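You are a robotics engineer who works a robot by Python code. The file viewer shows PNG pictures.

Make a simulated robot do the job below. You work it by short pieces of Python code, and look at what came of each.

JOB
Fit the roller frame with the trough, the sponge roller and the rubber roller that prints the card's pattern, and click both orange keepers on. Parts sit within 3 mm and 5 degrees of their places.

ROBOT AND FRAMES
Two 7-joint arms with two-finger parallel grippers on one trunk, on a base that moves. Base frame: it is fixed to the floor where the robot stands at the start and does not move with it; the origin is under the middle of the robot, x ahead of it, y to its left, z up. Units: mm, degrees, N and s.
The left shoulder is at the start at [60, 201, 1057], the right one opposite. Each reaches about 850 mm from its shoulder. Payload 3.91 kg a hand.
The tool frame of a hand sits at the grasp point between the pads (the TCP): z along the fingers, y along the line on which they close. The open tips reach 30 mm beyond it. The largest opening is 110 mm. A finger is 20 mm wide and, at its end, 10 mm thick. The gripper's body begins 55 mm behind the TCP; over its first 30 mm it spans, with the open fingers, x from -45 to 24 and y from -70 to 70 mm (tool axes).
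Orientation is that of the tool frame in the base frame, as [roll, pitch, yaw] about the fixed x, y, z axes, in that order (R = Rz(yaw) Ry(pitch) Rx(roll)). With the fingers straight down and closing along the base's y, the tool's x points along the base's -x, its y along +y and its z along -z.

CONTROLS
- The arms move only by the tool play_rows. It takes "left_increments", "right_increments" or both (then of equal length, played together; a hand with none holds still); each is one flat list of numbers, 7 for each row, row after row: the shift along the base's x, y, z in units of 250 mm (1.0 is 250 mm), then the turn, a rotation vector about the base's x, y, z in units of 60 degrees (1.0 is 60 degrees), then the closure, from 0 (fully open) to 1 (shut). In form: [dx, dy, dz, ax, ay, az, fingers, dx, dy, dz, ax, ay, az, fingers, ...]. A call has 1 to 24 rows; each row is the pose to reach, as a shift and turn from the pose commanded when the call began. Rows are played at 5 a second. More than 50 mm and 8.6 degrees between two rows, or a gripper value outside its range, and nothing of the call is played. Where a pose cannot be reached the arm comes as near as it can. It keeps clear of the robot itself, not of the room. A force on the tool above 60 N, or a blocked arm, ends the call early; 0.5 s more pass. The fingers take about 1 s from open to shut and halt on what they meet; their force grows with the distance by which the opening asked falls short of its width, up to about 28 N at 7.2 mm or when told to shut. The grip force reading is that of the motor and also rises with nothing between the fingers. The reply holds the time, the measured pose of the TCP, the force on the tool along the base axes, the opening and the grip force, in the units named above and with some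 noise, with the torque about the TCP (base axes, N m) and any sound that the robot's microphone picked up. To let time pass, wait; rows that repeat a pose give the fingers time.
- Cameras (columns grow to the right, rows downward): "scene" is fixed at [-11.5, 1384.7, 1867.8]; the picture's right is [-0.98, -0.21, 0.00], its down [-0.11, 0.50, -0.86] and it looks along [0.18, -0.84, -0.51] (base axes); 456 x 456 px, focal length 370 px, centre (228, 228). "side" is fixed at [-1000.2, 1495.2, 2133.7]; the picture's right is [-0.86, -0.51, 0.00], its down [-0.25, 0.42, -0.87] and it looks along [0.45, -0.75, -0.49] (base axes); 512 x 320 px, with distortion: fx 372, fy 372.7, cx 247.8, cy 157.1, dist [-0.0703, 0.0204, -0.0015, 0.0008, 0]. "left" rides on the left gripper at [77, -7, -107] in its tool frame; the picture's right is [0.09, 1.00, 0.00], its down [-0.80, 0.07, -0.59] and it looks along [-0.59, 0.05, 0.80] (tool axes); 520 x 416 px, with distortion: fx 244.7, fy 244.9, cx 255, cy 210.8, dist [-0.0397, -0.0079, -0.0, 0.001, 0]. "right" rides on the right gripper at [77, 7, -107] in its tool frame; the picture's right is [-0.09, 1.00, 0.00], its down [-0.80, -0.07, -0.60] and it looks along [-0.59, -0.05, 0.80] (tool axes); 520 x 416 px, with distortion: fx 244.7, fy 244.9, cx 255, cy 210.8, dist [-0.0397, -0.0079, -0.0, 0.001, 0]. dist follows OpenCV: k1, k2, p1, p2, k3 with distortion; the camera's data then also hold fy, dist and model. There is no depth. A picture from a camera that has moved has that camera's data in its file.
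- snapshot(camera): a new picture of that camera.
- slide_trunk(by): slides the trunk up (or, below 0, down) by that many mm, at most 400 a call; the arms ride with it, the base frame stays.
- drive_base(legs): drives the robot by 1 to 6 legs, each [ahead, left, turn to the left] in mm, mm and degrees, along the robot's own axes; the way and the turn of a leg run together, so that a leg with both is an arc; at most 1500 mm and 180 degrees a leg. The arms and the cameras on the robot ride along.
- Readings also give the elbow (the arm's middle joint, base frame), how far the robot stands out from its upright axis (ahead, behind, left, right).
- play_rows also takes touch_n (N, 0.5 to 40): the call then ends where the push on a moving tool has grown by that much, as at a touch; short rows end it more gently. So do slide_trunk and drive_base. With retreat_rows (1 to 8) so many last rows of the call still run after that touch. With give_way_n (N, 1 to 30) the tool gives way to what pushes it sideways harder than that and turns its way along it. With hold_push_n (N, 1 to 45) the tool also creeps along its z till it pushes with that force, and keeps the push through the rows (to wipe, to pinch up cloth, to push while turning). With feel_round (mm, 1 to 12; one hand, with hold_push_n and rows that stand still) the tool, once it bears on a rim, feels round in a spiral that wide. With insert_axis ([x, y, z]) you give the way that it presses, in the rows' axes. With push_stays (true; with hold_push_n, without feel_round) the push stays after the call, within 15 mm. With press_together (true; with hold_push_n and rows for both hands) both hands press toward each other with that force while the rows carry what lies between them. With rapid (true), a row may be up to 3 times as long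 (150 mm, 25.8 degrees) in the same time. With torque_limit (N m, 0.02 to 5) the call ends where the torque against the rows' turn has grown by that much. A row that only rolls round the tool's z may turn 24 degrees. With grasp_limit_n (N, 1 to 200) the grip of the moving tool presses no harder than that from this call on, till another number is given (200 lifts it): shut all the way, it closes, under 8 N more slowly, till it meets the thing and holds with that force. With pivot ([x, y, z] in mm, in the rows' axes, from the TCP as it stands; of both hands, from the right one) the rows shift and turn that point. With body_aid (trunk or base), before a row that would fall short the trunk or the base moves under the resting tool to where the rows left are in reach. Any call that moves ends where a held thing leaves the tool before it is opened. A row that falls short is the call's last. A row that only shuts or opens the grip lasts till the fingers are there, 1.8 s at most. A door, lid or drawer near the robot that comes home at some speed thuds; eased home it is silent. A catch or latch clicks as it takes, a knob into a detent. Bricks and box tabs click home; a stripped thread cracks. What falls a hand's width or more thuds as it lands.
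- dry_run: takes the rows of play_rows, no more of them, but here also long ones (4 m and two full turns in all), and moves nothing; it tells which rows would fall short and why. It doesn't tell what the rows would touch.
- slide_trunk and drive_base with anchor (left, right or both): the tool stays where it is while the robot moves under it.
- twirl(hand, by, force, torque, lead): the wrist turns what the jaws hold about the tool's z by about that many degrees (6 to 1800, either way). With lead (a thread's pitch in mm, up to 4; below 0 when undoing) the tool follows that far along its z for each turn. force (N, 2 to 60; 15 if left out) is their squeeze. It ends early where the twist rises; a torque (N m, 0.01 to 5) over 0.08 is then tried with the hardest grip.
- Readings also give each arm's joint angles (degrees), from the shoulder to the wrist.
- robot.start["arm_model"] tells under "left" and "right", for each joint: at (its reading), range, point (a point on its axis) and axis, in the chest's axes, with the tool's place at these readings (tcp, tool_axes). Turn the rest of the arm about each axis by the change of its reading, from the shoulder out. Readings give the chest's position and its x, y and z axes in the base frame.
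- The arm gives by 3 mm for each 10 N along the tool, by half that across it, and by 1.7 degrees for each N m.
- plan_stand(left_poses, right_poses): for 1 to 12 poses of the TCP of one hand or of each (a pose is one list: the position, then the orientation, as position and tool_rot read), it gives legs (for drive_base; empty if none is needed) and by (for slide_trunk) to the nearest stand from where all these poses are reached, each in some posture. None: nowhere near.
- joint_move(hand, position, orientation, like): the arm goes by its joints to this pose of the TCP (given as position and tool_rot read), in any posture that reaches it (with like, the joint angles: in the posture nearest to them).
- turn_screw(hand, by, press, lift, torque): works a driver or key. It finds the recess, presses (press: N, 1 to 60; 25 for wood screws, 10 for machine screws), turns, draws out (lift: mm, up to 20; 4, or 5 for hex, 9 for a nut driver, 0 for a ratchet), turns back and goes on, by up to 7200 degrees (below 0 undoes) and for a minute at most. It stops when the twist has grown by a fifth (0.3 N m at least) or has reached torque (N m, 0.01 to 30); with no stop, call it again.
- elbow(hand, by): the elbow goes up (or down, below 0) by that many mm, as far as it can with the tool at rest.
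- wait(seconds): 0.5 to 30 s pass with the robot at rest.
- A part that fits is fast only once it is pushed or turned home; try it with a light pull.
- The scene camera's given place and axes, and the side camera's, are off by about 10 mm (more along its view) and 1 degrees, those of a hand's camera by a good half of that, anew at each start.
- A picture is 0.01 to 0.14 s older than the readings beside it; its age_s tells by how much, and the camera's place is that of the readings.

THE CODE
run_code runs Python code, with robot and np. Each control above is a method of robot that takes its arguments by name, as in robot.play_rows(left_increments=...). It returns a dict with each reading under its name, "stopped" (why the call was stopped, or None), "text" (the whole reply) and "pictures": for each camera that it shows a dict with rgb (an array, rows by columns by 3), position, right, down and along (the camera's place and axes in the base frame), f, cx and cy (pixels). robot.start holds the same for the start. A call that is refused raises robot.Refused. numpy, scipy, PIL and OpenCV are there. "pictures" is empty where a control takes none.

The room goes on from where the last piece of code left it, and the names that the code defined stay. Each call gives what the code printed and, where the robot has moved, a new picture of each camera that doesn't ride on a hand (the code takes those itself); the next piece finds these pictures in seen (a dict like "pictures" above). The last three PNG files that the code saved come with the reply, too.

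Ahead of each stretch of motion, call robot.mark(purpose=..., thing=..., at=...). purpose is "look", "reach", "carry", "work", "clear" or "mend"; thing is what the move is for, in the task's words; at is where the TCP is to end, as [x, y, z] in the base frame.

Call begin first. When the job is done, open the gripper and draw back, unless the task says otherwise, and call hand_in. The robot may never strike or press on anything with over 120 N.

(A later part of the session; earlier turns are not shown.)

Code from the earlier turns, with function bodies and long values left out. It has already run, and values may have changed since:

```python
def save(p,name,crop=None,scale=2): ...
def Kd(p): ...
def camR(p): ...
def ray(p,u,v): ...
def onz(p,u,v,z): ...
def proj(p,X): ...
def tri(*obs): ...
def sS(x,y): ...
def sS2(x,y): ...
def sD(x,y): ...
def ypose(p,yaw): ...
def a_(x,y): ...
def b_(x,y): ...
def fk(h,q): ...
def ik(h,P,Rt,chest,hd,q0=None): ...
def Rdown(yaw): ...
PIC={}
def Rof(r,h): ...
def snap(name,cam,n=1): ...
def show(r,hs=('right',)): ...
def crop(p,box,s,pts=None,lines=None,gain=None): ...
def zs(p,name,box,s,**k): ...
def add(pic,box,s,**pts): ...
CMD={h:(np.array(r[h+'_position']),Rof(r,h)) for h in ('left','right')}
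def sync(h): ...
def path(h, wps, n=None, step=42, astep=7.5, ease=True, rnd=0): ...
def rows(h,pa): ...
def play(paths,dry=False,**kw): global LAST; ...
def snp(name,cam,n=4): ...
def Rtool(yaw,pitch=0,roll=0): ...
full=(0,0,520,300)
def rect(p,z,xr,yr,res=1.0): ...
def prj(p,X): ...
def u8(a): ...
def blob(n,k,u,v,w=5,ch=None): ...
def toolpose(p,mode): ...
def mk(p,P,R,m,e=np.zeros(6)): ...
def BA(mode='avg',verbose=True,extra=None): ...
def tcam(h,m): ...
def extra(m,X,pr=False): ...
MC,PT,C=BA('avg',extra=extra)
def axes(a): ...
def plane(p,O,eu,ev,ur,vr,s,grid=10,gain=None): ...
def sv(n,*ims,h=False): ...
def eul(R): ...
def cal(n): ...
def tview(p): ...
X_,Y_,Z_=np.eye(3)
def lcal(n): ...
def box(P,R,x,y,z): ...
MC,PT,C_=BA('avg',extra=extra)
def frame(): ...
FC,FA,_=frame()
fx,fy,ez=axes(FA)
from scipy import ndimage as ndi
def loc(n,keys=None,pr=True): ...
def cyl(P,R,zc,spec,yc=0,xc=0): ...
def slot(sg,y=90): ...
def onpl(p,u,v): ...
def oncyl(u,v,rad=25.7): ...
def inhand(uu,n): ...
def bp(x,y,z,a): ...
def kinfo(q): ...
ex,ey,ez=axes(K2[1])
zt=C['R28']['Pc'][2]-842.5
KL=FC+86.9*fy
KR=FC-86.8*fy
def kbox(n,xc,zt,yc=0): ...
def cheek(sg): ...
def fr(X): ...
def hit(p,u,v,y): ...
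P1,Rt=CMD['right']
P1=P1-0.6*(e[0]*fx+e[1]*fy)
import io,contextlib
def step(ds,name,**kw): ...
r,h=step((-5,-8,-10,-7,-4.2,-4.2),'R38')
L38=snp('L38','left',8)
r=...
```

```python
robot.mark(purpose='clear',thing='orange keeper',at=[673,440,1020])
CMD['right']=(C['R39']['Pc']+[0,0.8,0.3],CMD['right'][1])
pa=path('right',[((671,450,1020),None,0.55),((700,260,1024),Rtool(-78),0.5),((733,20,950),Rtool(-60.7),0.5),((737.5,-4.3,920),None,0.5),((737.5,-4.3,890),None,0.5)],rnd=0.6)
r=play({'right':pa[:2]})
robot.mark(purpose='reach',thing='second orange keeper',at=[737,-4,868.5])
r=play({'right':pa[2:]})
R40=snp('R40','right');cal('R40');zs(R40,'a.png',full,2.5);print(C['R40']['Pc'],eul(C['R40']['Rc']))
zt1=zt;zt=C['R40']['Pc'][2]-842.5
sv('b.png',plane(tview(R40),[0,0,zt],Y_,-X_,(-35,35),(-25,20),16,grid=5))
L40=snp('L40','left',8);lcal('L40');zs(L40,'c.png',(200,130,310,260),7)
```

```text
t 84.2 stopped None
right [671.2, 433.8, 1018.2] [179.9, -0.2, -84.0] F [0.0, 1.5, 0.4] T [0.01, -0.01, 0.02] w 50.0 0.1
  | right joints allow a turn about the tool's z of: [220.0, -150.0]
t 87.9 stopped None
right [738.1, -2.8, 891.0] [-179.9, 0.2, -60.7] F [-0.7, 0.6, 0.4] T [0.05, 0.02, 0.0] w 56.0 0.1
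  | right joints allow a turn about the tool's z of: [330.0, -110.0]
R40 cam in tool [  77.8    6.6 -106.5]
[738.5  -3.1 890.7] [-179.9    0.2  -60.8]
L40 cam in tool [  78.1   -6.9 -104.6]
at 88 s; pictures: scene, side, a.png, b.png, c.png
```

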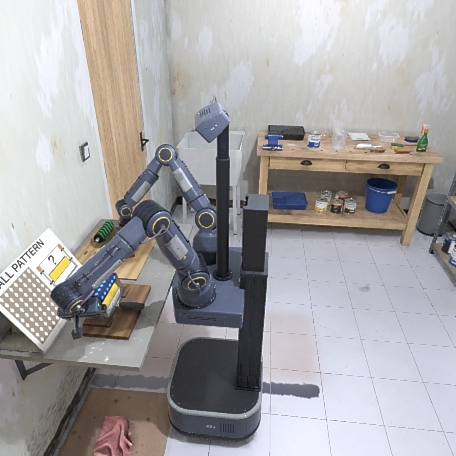

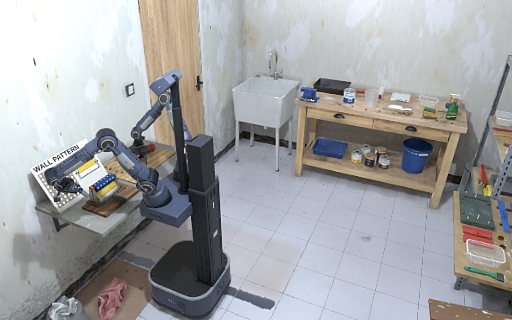

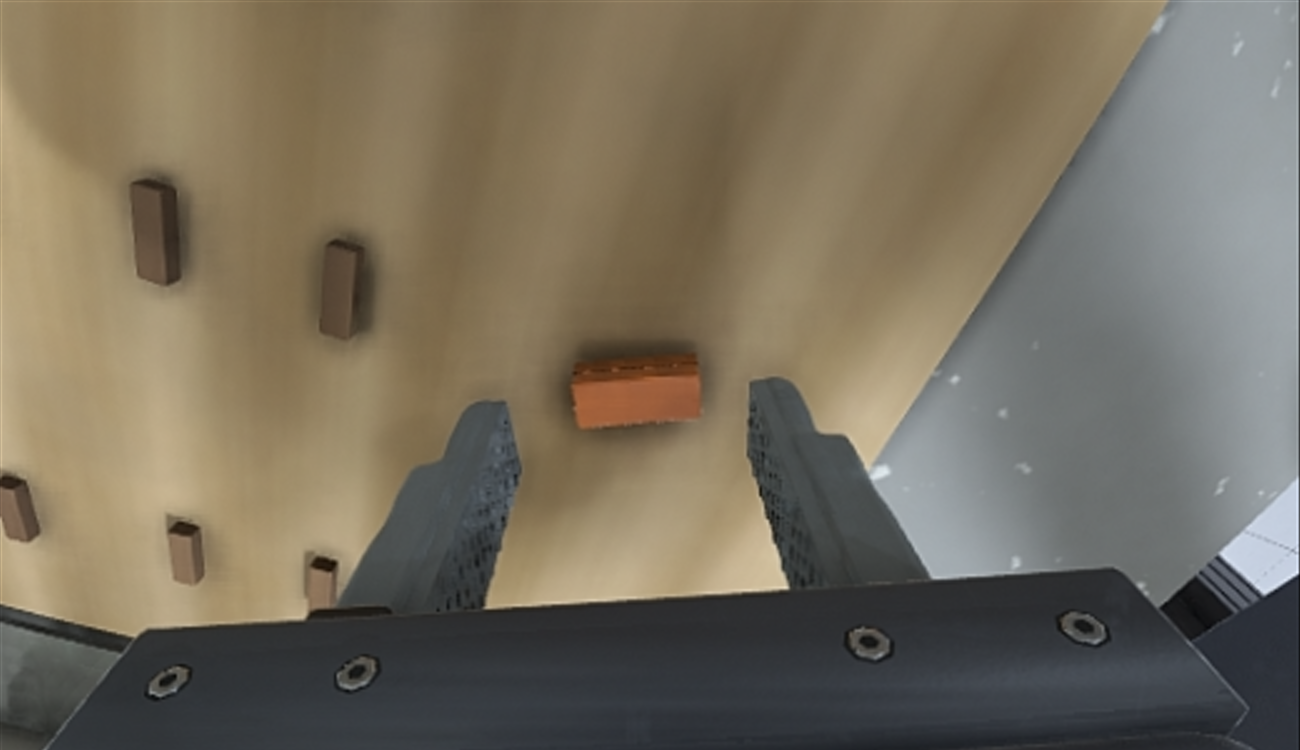

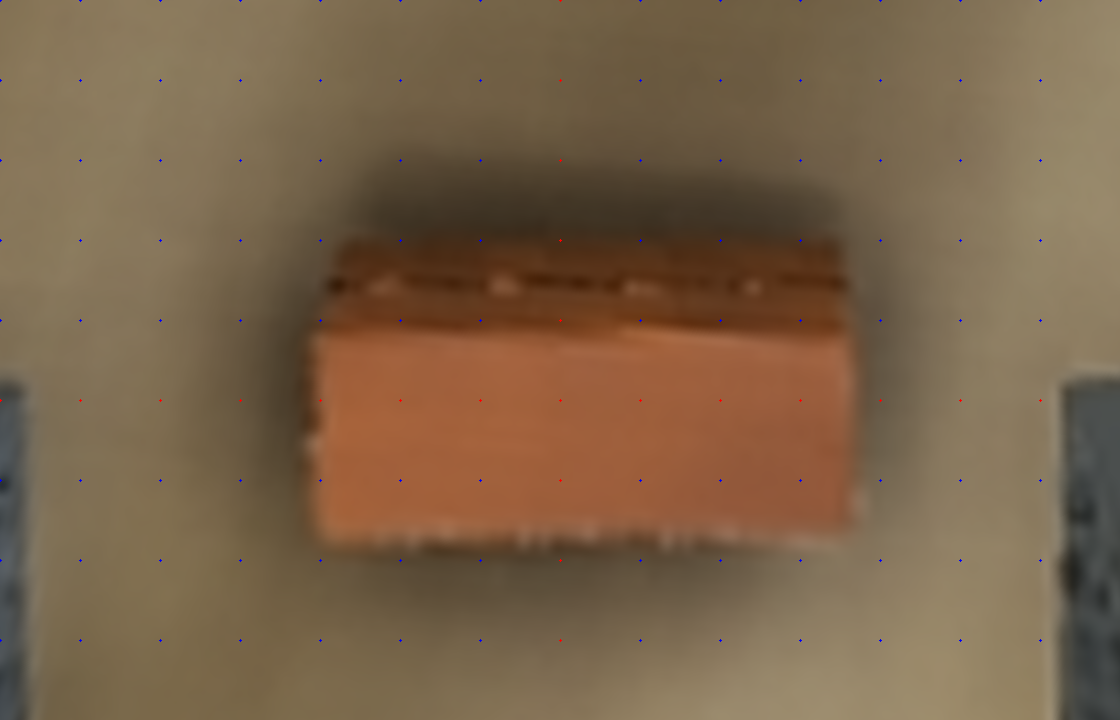

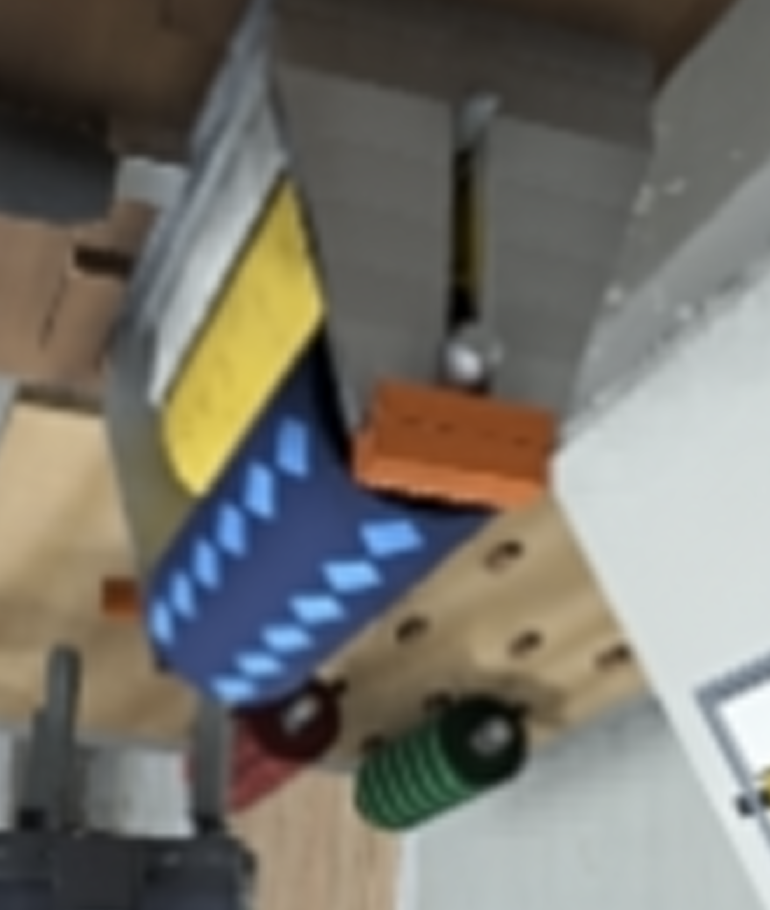

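```python
Pc,Rc=C['R40']['Pc'],C['R40']['Rc'];Kw=Pc+Rc@[-2.5,1.5,zt];Rt=Rtool(-60.8);T=Kw-Rt@[-2,0,25.7];print(Kw,T)
CMD['right']=(Pc*0.6+0.4*CMD['right'][0],Rtool(-60.75,0.1,0.05))
r=play({'right':[(T+[0,0,z],Rt,0.55) for z in (12,3,0)]})
R41=snp('R41','right');cal('R41');print(C['R41']['Pc'])
zt=C['R41']['Pc'][2]-842.5
sv('b.png',plane(tview(R41),[0,0,zt],Y_,-X_,(-35,35),(-25,20),16,grid=5))
```

```text
[735.9  -1.5 842.5] [736.9  -3.2 868.2]
t 88.9 stopped None
right [736.7, -3.3, 868.6] [-180.0, 0.2, -60.7] F [-0.1, -0.2, 0.0] T [-0.01, 0.07, -0.01] w 49.8 0.1
  | right joints allow a turn about the tool's z of: [330.0, -110.0]
R41 cam in tool [  77.     6.7 -108. ]
[736.7  -3.3 869.1]
at 89 s; pictures: scene, side, b.png
```

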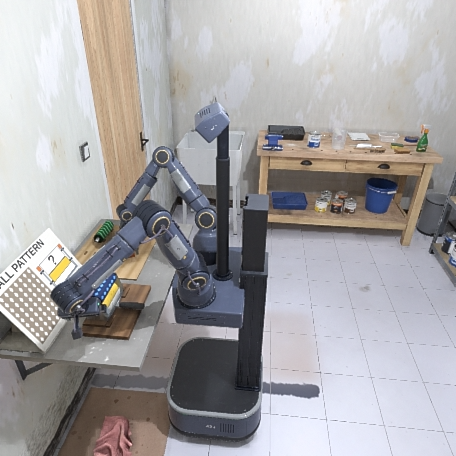

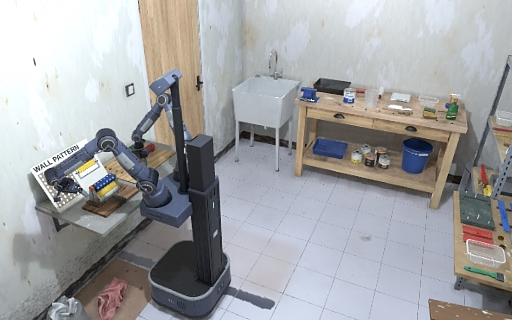

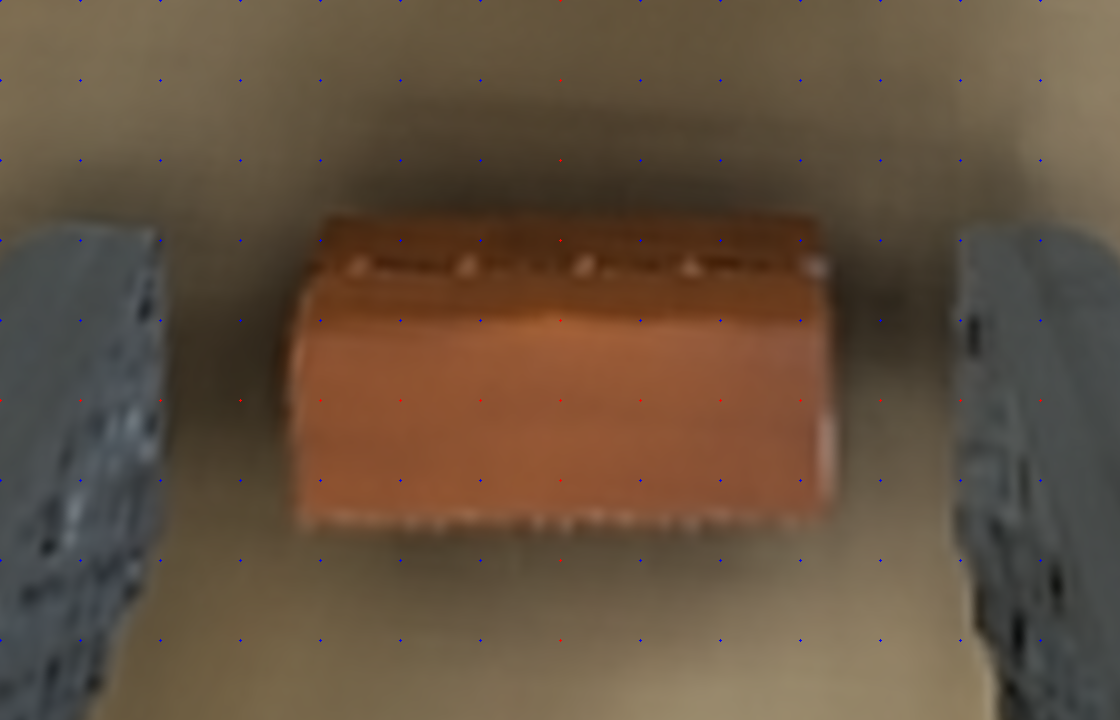

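```python
P0=CMD['right'][0]+[0,0,-0.6]
r=play({'right':[(P0,Rt,0.58),(P0,Rt,1.0)]})
R42=snp('R42','right');cal('R42');zt=C['R42']['Pc'][2]-842.5;print(zt)
if 29<r['right_gripper_width']<37:
    T=KR-1.0*fy
    robot.mark(purpose='carry',thing='second orange keeper',at=[float(T[0]),float(T[1]),980])
    r=play({'right':path('right',[((735,3,925),None,1),((700,200,1015),Rtool(-82),1),((T[0],T[1]-8,1022),Rtool(-84.75),1),((T[0],T[1],1006),None,1)],rnd=0.6,step=38)})
    R43=snp('R43','right');loc('R43');zs(R43,'a.png',full,2.5)
    sv('b.png',*[plane(tview(p),[0,0,zt],Y_,-X_,(-30,30),(-20,12),16,grid=5) for p in (R42,R43)])
    sv('c.png',plane(C['R43'],KR,-fx,fy,(-40,40),(-40,12),14,grid=5))
```

```text
t 89.9 stopped None
right [736.5, -3.5, 868.1] [-180.0, 0.1, -60.7] F [-0.7, 0.8, 2.4] T [0.04, 0.06, -0.02] w 32.5 28.2
  | right joints allow a turn about the tool's z of: [330.0, -110.0]
R42 cam in tool [  77.1    6.8 -107.9]
26.08032092851124
t 93.3 stopped None
right [686.4, 275.2, 1006.2] [-179.9, 0.0, -84.6] F [0.0, 0.3, -0.1] T [0.0, -0.02, -0.02] w 32.5 27.7
  | right joints allow a turn about the tool's z of: [260.0, -160.0]
R43 cam in tool [  77.3    7.7 -106.5]
R43 2 pts rms 0.47 read [ 685.9  275.  1005.9] fix [ 684.8  274.9 1006.5] [180.    0.  -84.6] in frame [ -2.3 -87.9  60. ]
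at 93 s; pictures: scene, side, a.png, b.png, c.png
```

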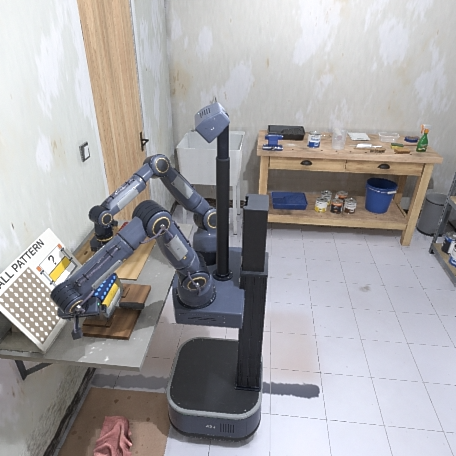

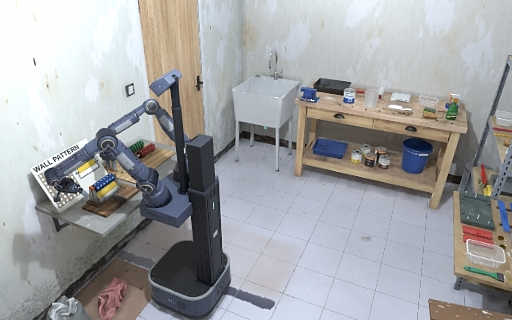

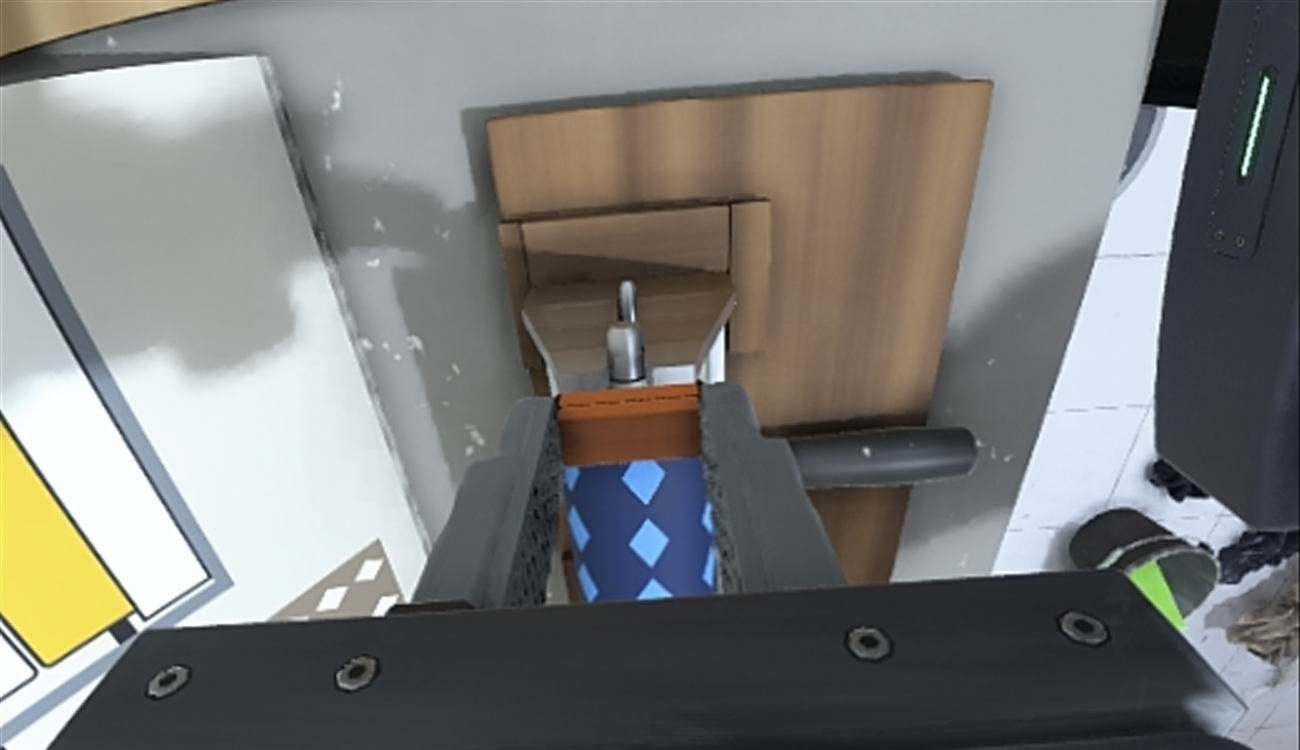

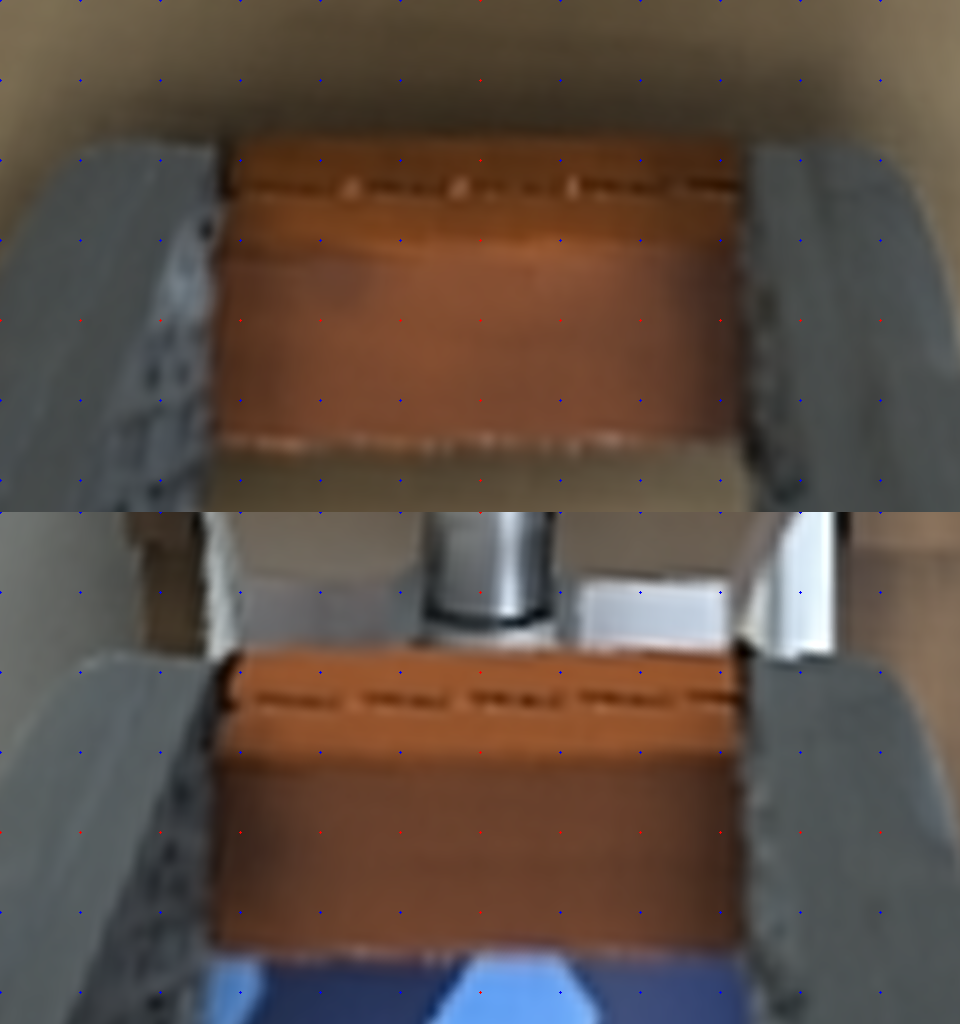

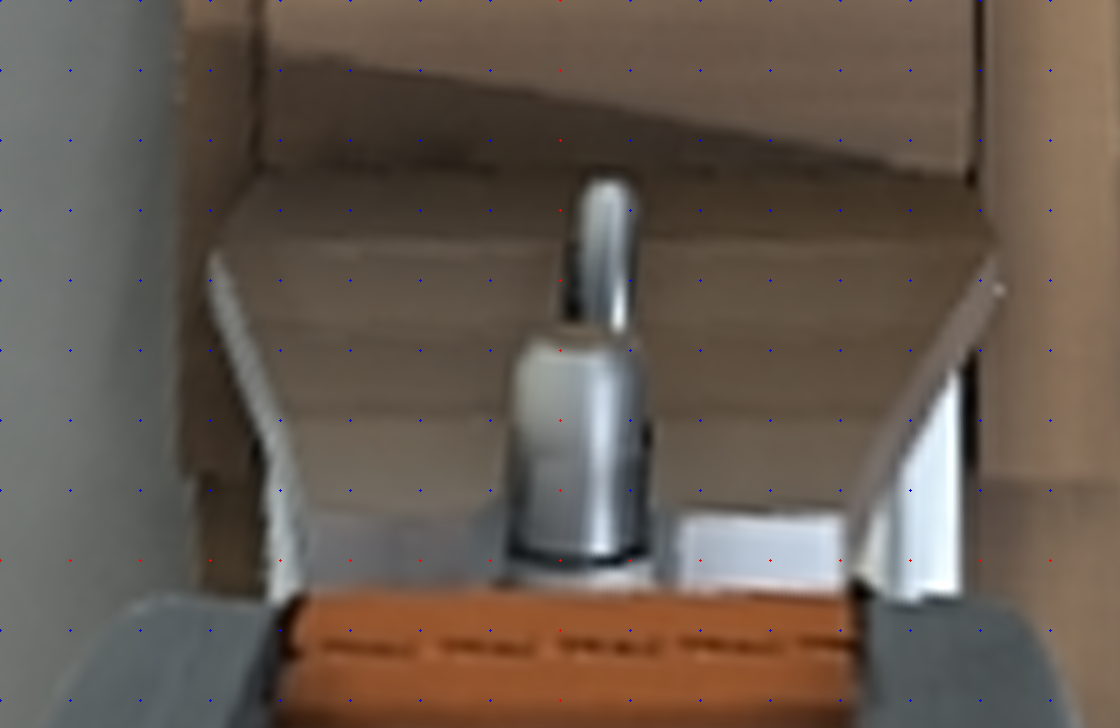

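```python
P0,Rt=CMD['right'];P1=P0+1.3*fx-0.7*fy+[0,0,-26.6]   # P1: expected seat
def ploc(n,ref='R43'):
    # place of the hand against the frame, by image match to the reference picture on the board's plane and the cheek's face
    p=cal(n);P,R=p['Pc'],p['Rc']
    pl=[(FC-90*fy,fx,-ez,(-36,36),(48,95)),(np.array([FC[0],FC[1],848.]),fx,fy,(-65,52),(-118,-100)),(np.array([FC[0],FC[1],838.6]),fx,fy,(-150,65),(-155,-140)),(np.array([FC[0],FC[1],818.5]),fx,fy,(85,128),(-160,-45))]
    def ft(q):
        o=[]
        for a in pl:
            g=plane(q,*a,1.5,grid=0).mean(2);g=ndi.gaussian_filter(g,1.5)-ndi.gaussian_filter(g,7);o.append(g.ravel()/g.std()/np.sqrt(g.size))
        return np.concatenate(o)
    f0=ft(C[ref]);sc=np.array([1,1,1,.1,.1,.1]);e=np.zeros(6)
    F=lambda e:np.r_[15*(ft(mk(PIC[n],P,R,MC['right'],e*sc))-f0),e]
    for it in range(8):
        r0=F(e);J=np.array([(F(e+.3*d)-F(e-.3*d))/.6 for d in np.eye(6)]).T;e-=np.linalg.lstsq(J,r0,rcond=None)[0]
    C[n]=mk(PIC[n],P,R,MC['right'],e*sc)
    with np.printoptions(precision=2): print(n,'read',fr(P),'fix',fr(C[n]['Pc']),eul(C[n]['Rc']),'res',round(np.linalg.norm(r0[:-6])/30,2))
r=play({'right':[(P1+[0,0,d],Rt,1.) for d in (22,14,10,8,6,4,2.5)]},touch_n=4)
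R44=snp('R44','right');ploc('R44')
sv('b.png',*[plane(tview(p),[0,0,zt],Y_,-X_,(-30,30),(-25,12),16,grid=5) for p in (R43,R44)])
```

```text
t 95.3 stopped None
right [685.8, 274.9, 981.9] [180.0, 0.2, -84.5] F [-1.7, 1.4, 0.2] T [0.1, 0.04, 0.0] w 32.5 27.9
  | right joints allow a turn about the tool's z of: [260.0, -160.0]
R44 cam in tool [  78.5    6.1 -106.8]
R44 read [ -0.76 -88.69  35.31] fix [ -1.12 -89.42  35.43] [179.95   0.15 -84.66] res 0.35
at 95 s; pictures: scene, side, b.png
```

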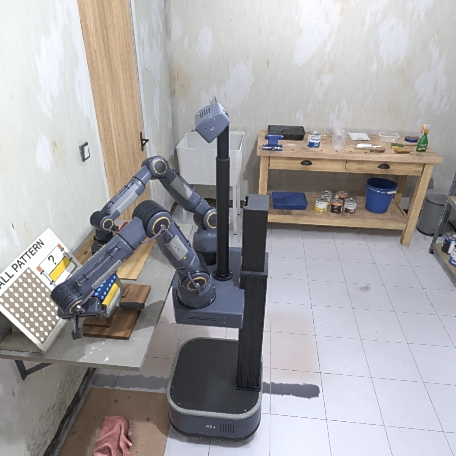

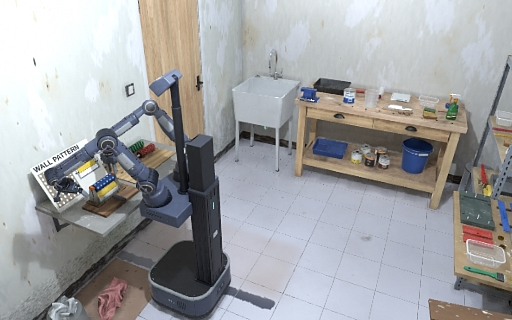

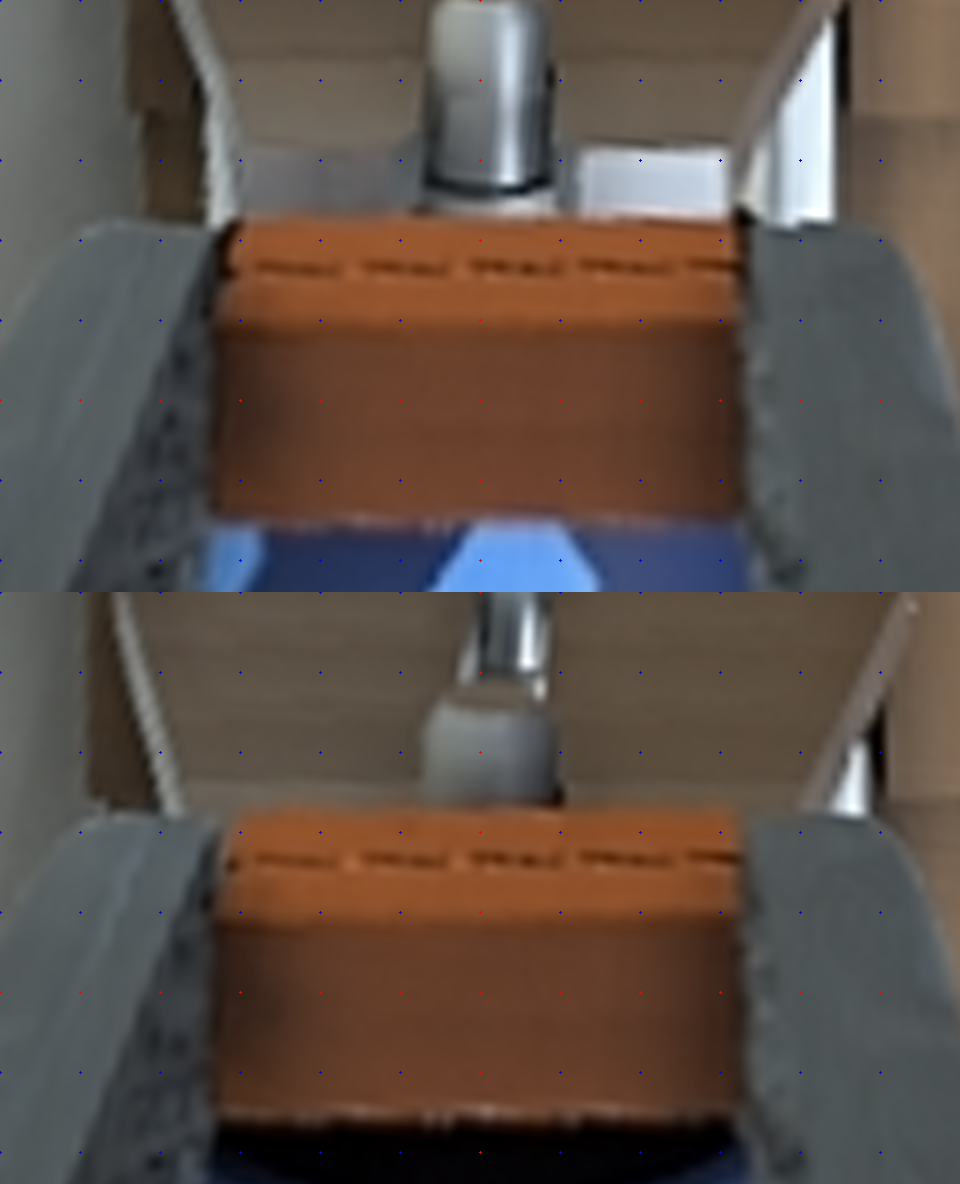

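```python
robot.mark(purpose='work',thing='second orange keeper',at=[686,275,980])
P1=P1+0.3*fy
def step2(ds,name):
    with contextlib.redirect_stdout(io.StringIO()):
        r=play({'right':[(P1+[0,0,d],Rt,1.) for d in ds]});snp(name,'right',3)
    h=[l for l in r['text'].split('\n') if 'heard' in l]
    print(ds[-1],'F',r.get('right_mean force',r['right_contact_force']),'T',r['right_torque'],h,r['stopped'] or '',r['right_gripper_width']);ploc(name);return r,h
r,h=step2((1,-0.5,-3,-6,-8,-8),'R45')
sv('b.png',*[plane(tview(PIC[p]),[0,0,zt],Y_,-X_,(-30,30),(-25,12),16,grid=5) for p in ('R44','R45')])
```

```text
-8 F [-1.9, -0.4, 21.3] T [-0.02, 0.09, -0.02] ['heard: snap']  32.5
R45 read [ -0.03 -88.23  34.04] fix [ -0.99 -89.29  33.76] [-179.87    0.26  -84.71] res 0.37
at 97 s; pictures: scene, side, b.png
```

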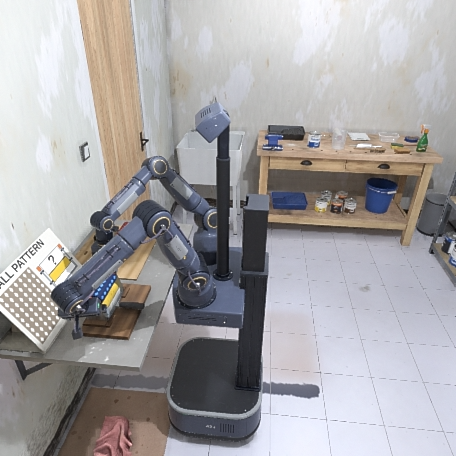

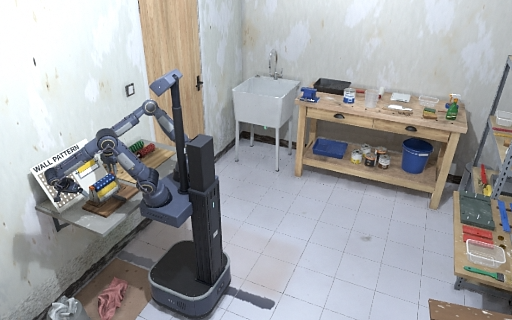

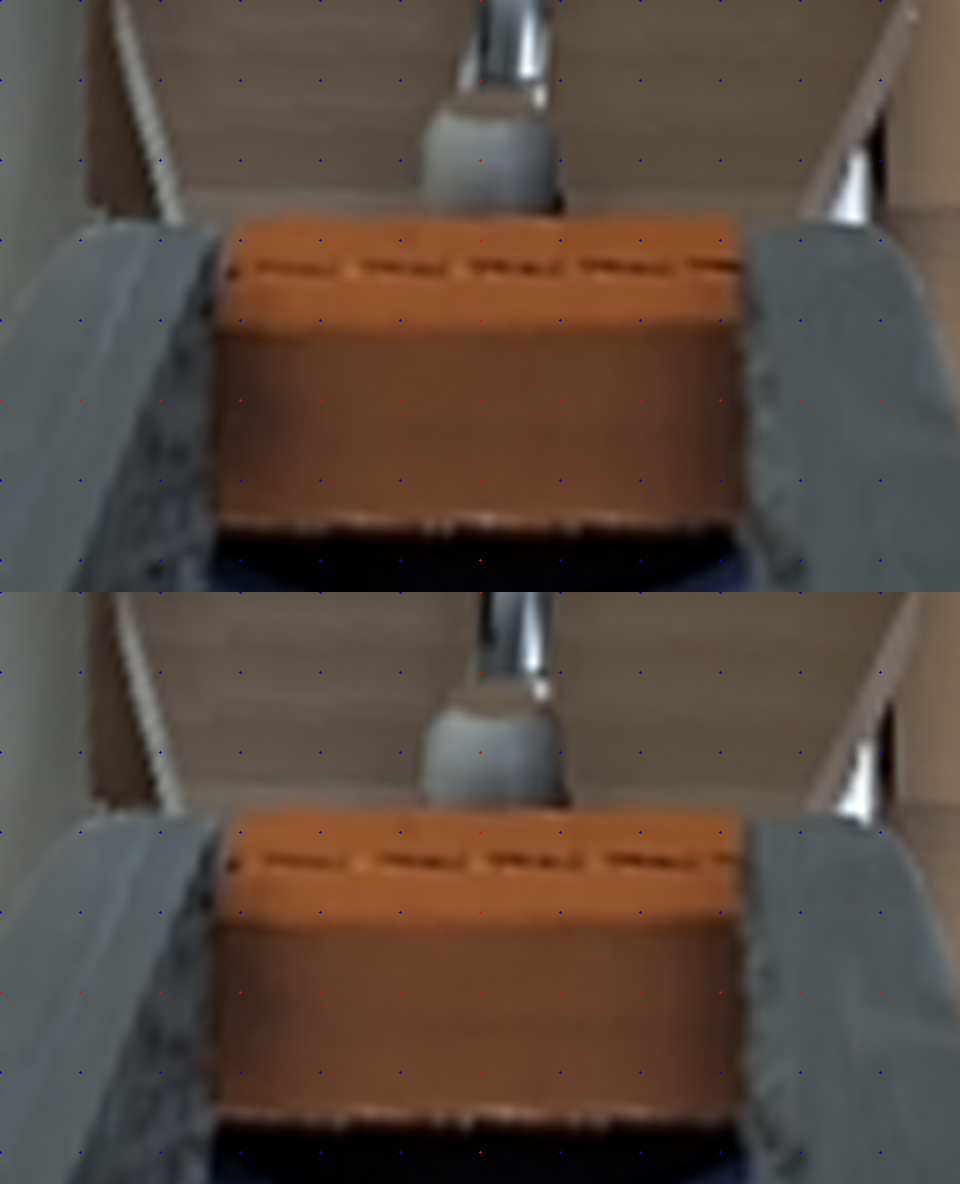

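```python
r,h=step2((-4,-1,0.4,0.4,0.4),'q')
for d in (0.8,1.05,1.3,1.6):
    if h or r['right_mean force'][2]<-0.8: break
    r,h=step2((d,d,d),'q')
```

```text
0.4 F [-2.58, 1.84, 1.63] T [0.13, -0.01, 0.03] []  32.5
q read [  0.01 -87.73  33.73] fix [ -0.85 -89.31  33.67] [179.99   0.15 -84.6 ] res 0.35
0.8 F [-1.2, 3.21, 1.13] T [0.11, -0.02, -0.04] []  32.5
q read [ -0.02 -87.73  33.77] fix [ -0.9  -89.39  33.72] [-179.94    0.21  -84.61] res 0.36
1.05 F [-1.13, 2.58, 1.55] T [0.11, 0.0, -0.01] []  32.5
q read [ -0.01 -87.72  33.77] fix [ -0.96 -89.35  33.72] [-179.92    0.2   -84.62] res 0.36
1.3 F [-1.54, 3.17, -0.55] T [0.14, -0.05, 0.0] []  32.5
q read [ -0.01 -87.74  33.76] fix [ -0.95 -89.35  33.71] [-179.92    0.19  -84.62] res 0.36
1.6 F [-0.6, 1.52, -0.31] T [0.1, 0.0, -0.01] []  32.5
q read [  0.01 -87.72  33.75] fix [ -0.9  -89.29  33.84] [-179.95    0.1   -84.64] res 0.35
at 101 s; pictures: scene, side
```

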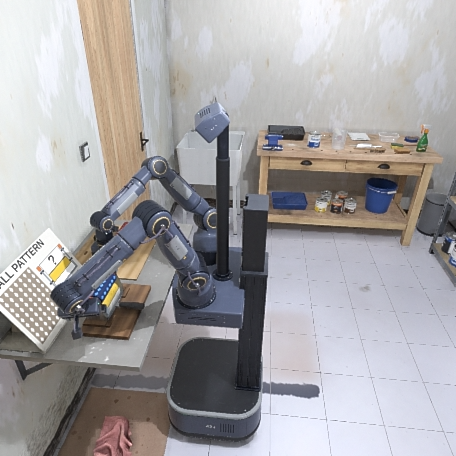

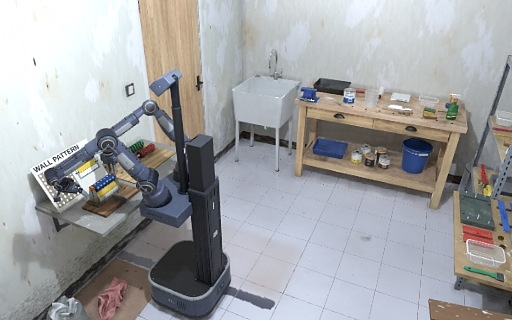

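```python
robot.mark(purpose='clear',thing='second orange keeper',at=[672,268,1100])
r=play({'right':[(P1+[0,0,-0.8],Rt,1.),(P1+[0,0,-0.8],Rt,0.55)]})
R46=snp('R46','right');ploc('R46')
if 'pop' not in r['text']:
    r=play({'right':path('right',[(P1+[0,0,45],None,0.4),((672,268,1100),None,0.0)],rnd=0.5)})
    R47=snp('R47','right',8);loc('R47');L47=snp('L47','left',8);lcal('L47')
    Rf=Rtool(FA-90);O=np.array([FC[0],FC[1],0])
    ml=cyl(O+[0,0,879],Rf,0,[(-97.5,3),(97.5,3)])+cyl(O+[0,0,931.3],Rf,0,[(-97.5,5),(97.5,5),(74,25.5),(-74,25.5)])
    for K in (KL,KR): ml+=box(K,Rf,(-6.4,6.4),(-17,17),(-7.7,7.7))
    sv('a.png',crop(R47,(215,70,300,275),5),crop(R47,(215,70,300,275),5,lines=[prj(C['R47'],l) for l in ml]),h=True)
    sv('b.png',crop(L47,(200,110,305,260),6),crop(L47,(200,110,305,260),6,lines=[prj(C['L47'],l) for l in ml]),h=True)
    zs(R47,'c.png',full,2.5)
```

```text
t 101.4 stopped None
right [686.9, 274.2, 978.1] [-179.9, 0.1, -84.5] F [-0.2, 0.1, -0.5] T [-0.03, -0.03, 0.02] w 49.5 0.1
  | right joints allow a turn about the tool's z of: [260.0, -160.0]
R46 cam in tool [  77.2    5.4 -106.6]
R46 read [  0.39 -88.84  31.44] fix [ -0.31 -89.48  31.87] [179.95   0.01 -84.62] res 0.42
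t 102.9 stopped None
right [670.1, 268.7, 1098.8] [-179.8, 0.1, -84.5] F [0.0, 0.0, 1.2] T [0.0, 0.0, 0.02] w 110.0 0.0
  | right joints allow a turn about the tool's z of: [260.0, -160.0]
R47 cam in tool [  77.7    6.  -109.5]
R47 3 pts rms 0.09 read [ 670.4  268.4 1100. ] fix [ 670.5  268.2 1099.9] [-179.9    0.1  -84.5] in frame [-17.1 -93.2 153.5]
L47 cam in tool [  78.6   -7.1 -105.2]
at 103 s; pictures: scene, side, a.png, b.png, c.png
```

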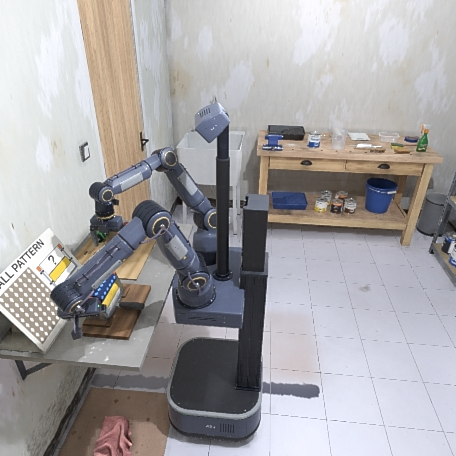

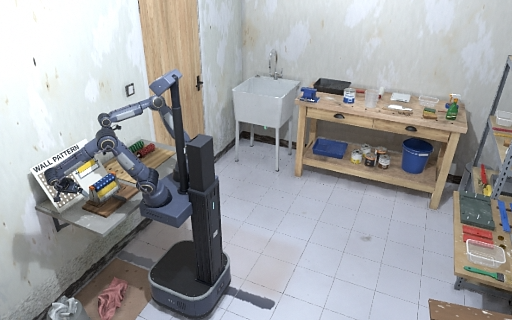

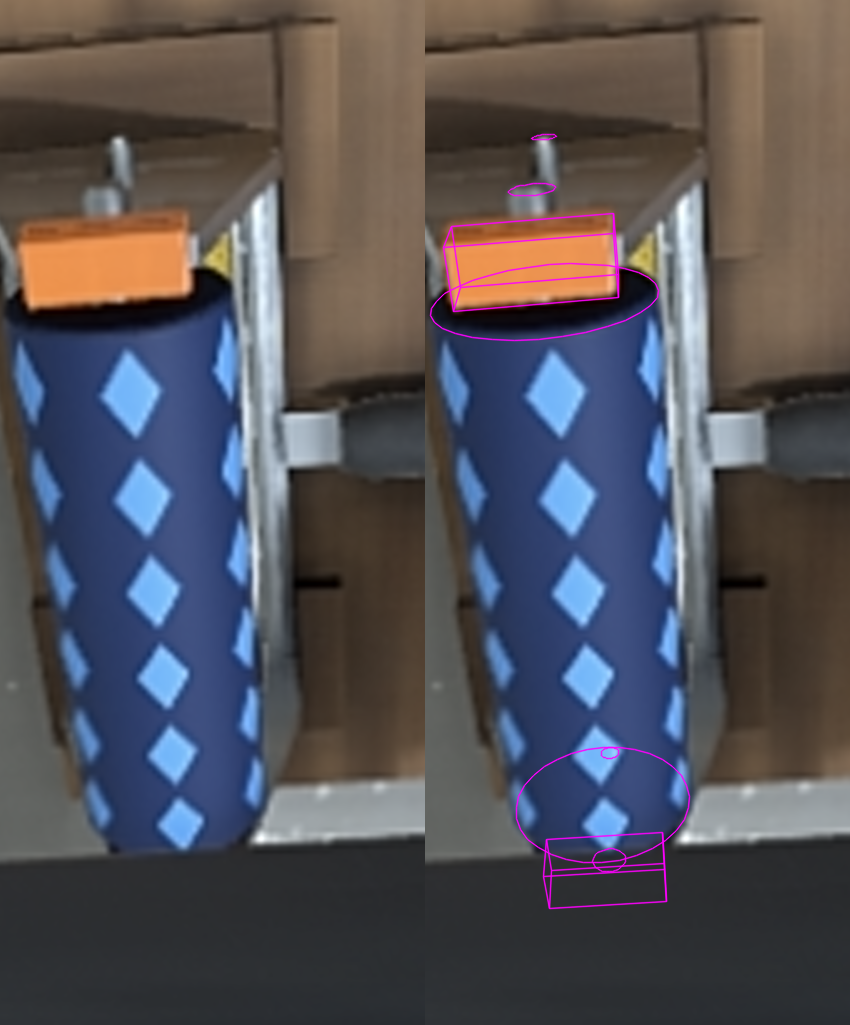

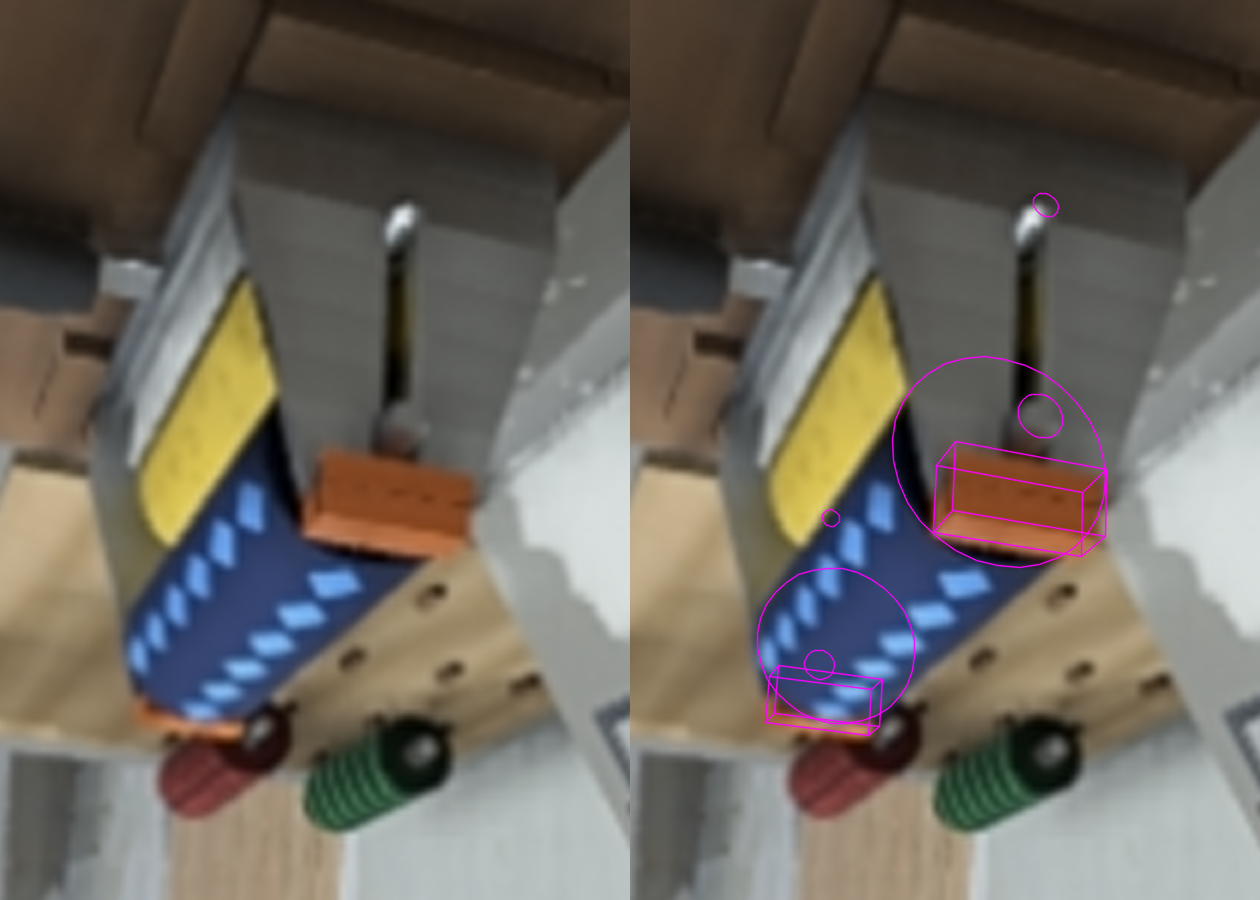

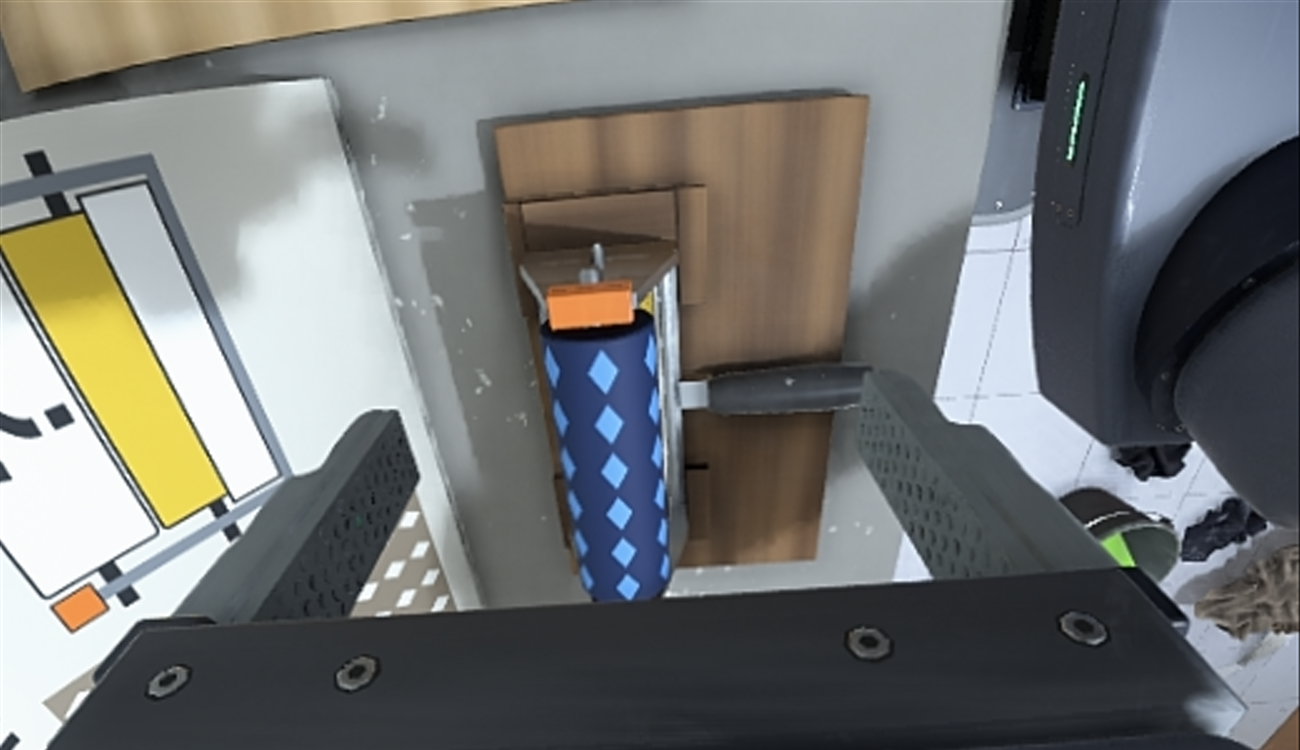

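Request:
hand_in()

```text
Handed in.
```

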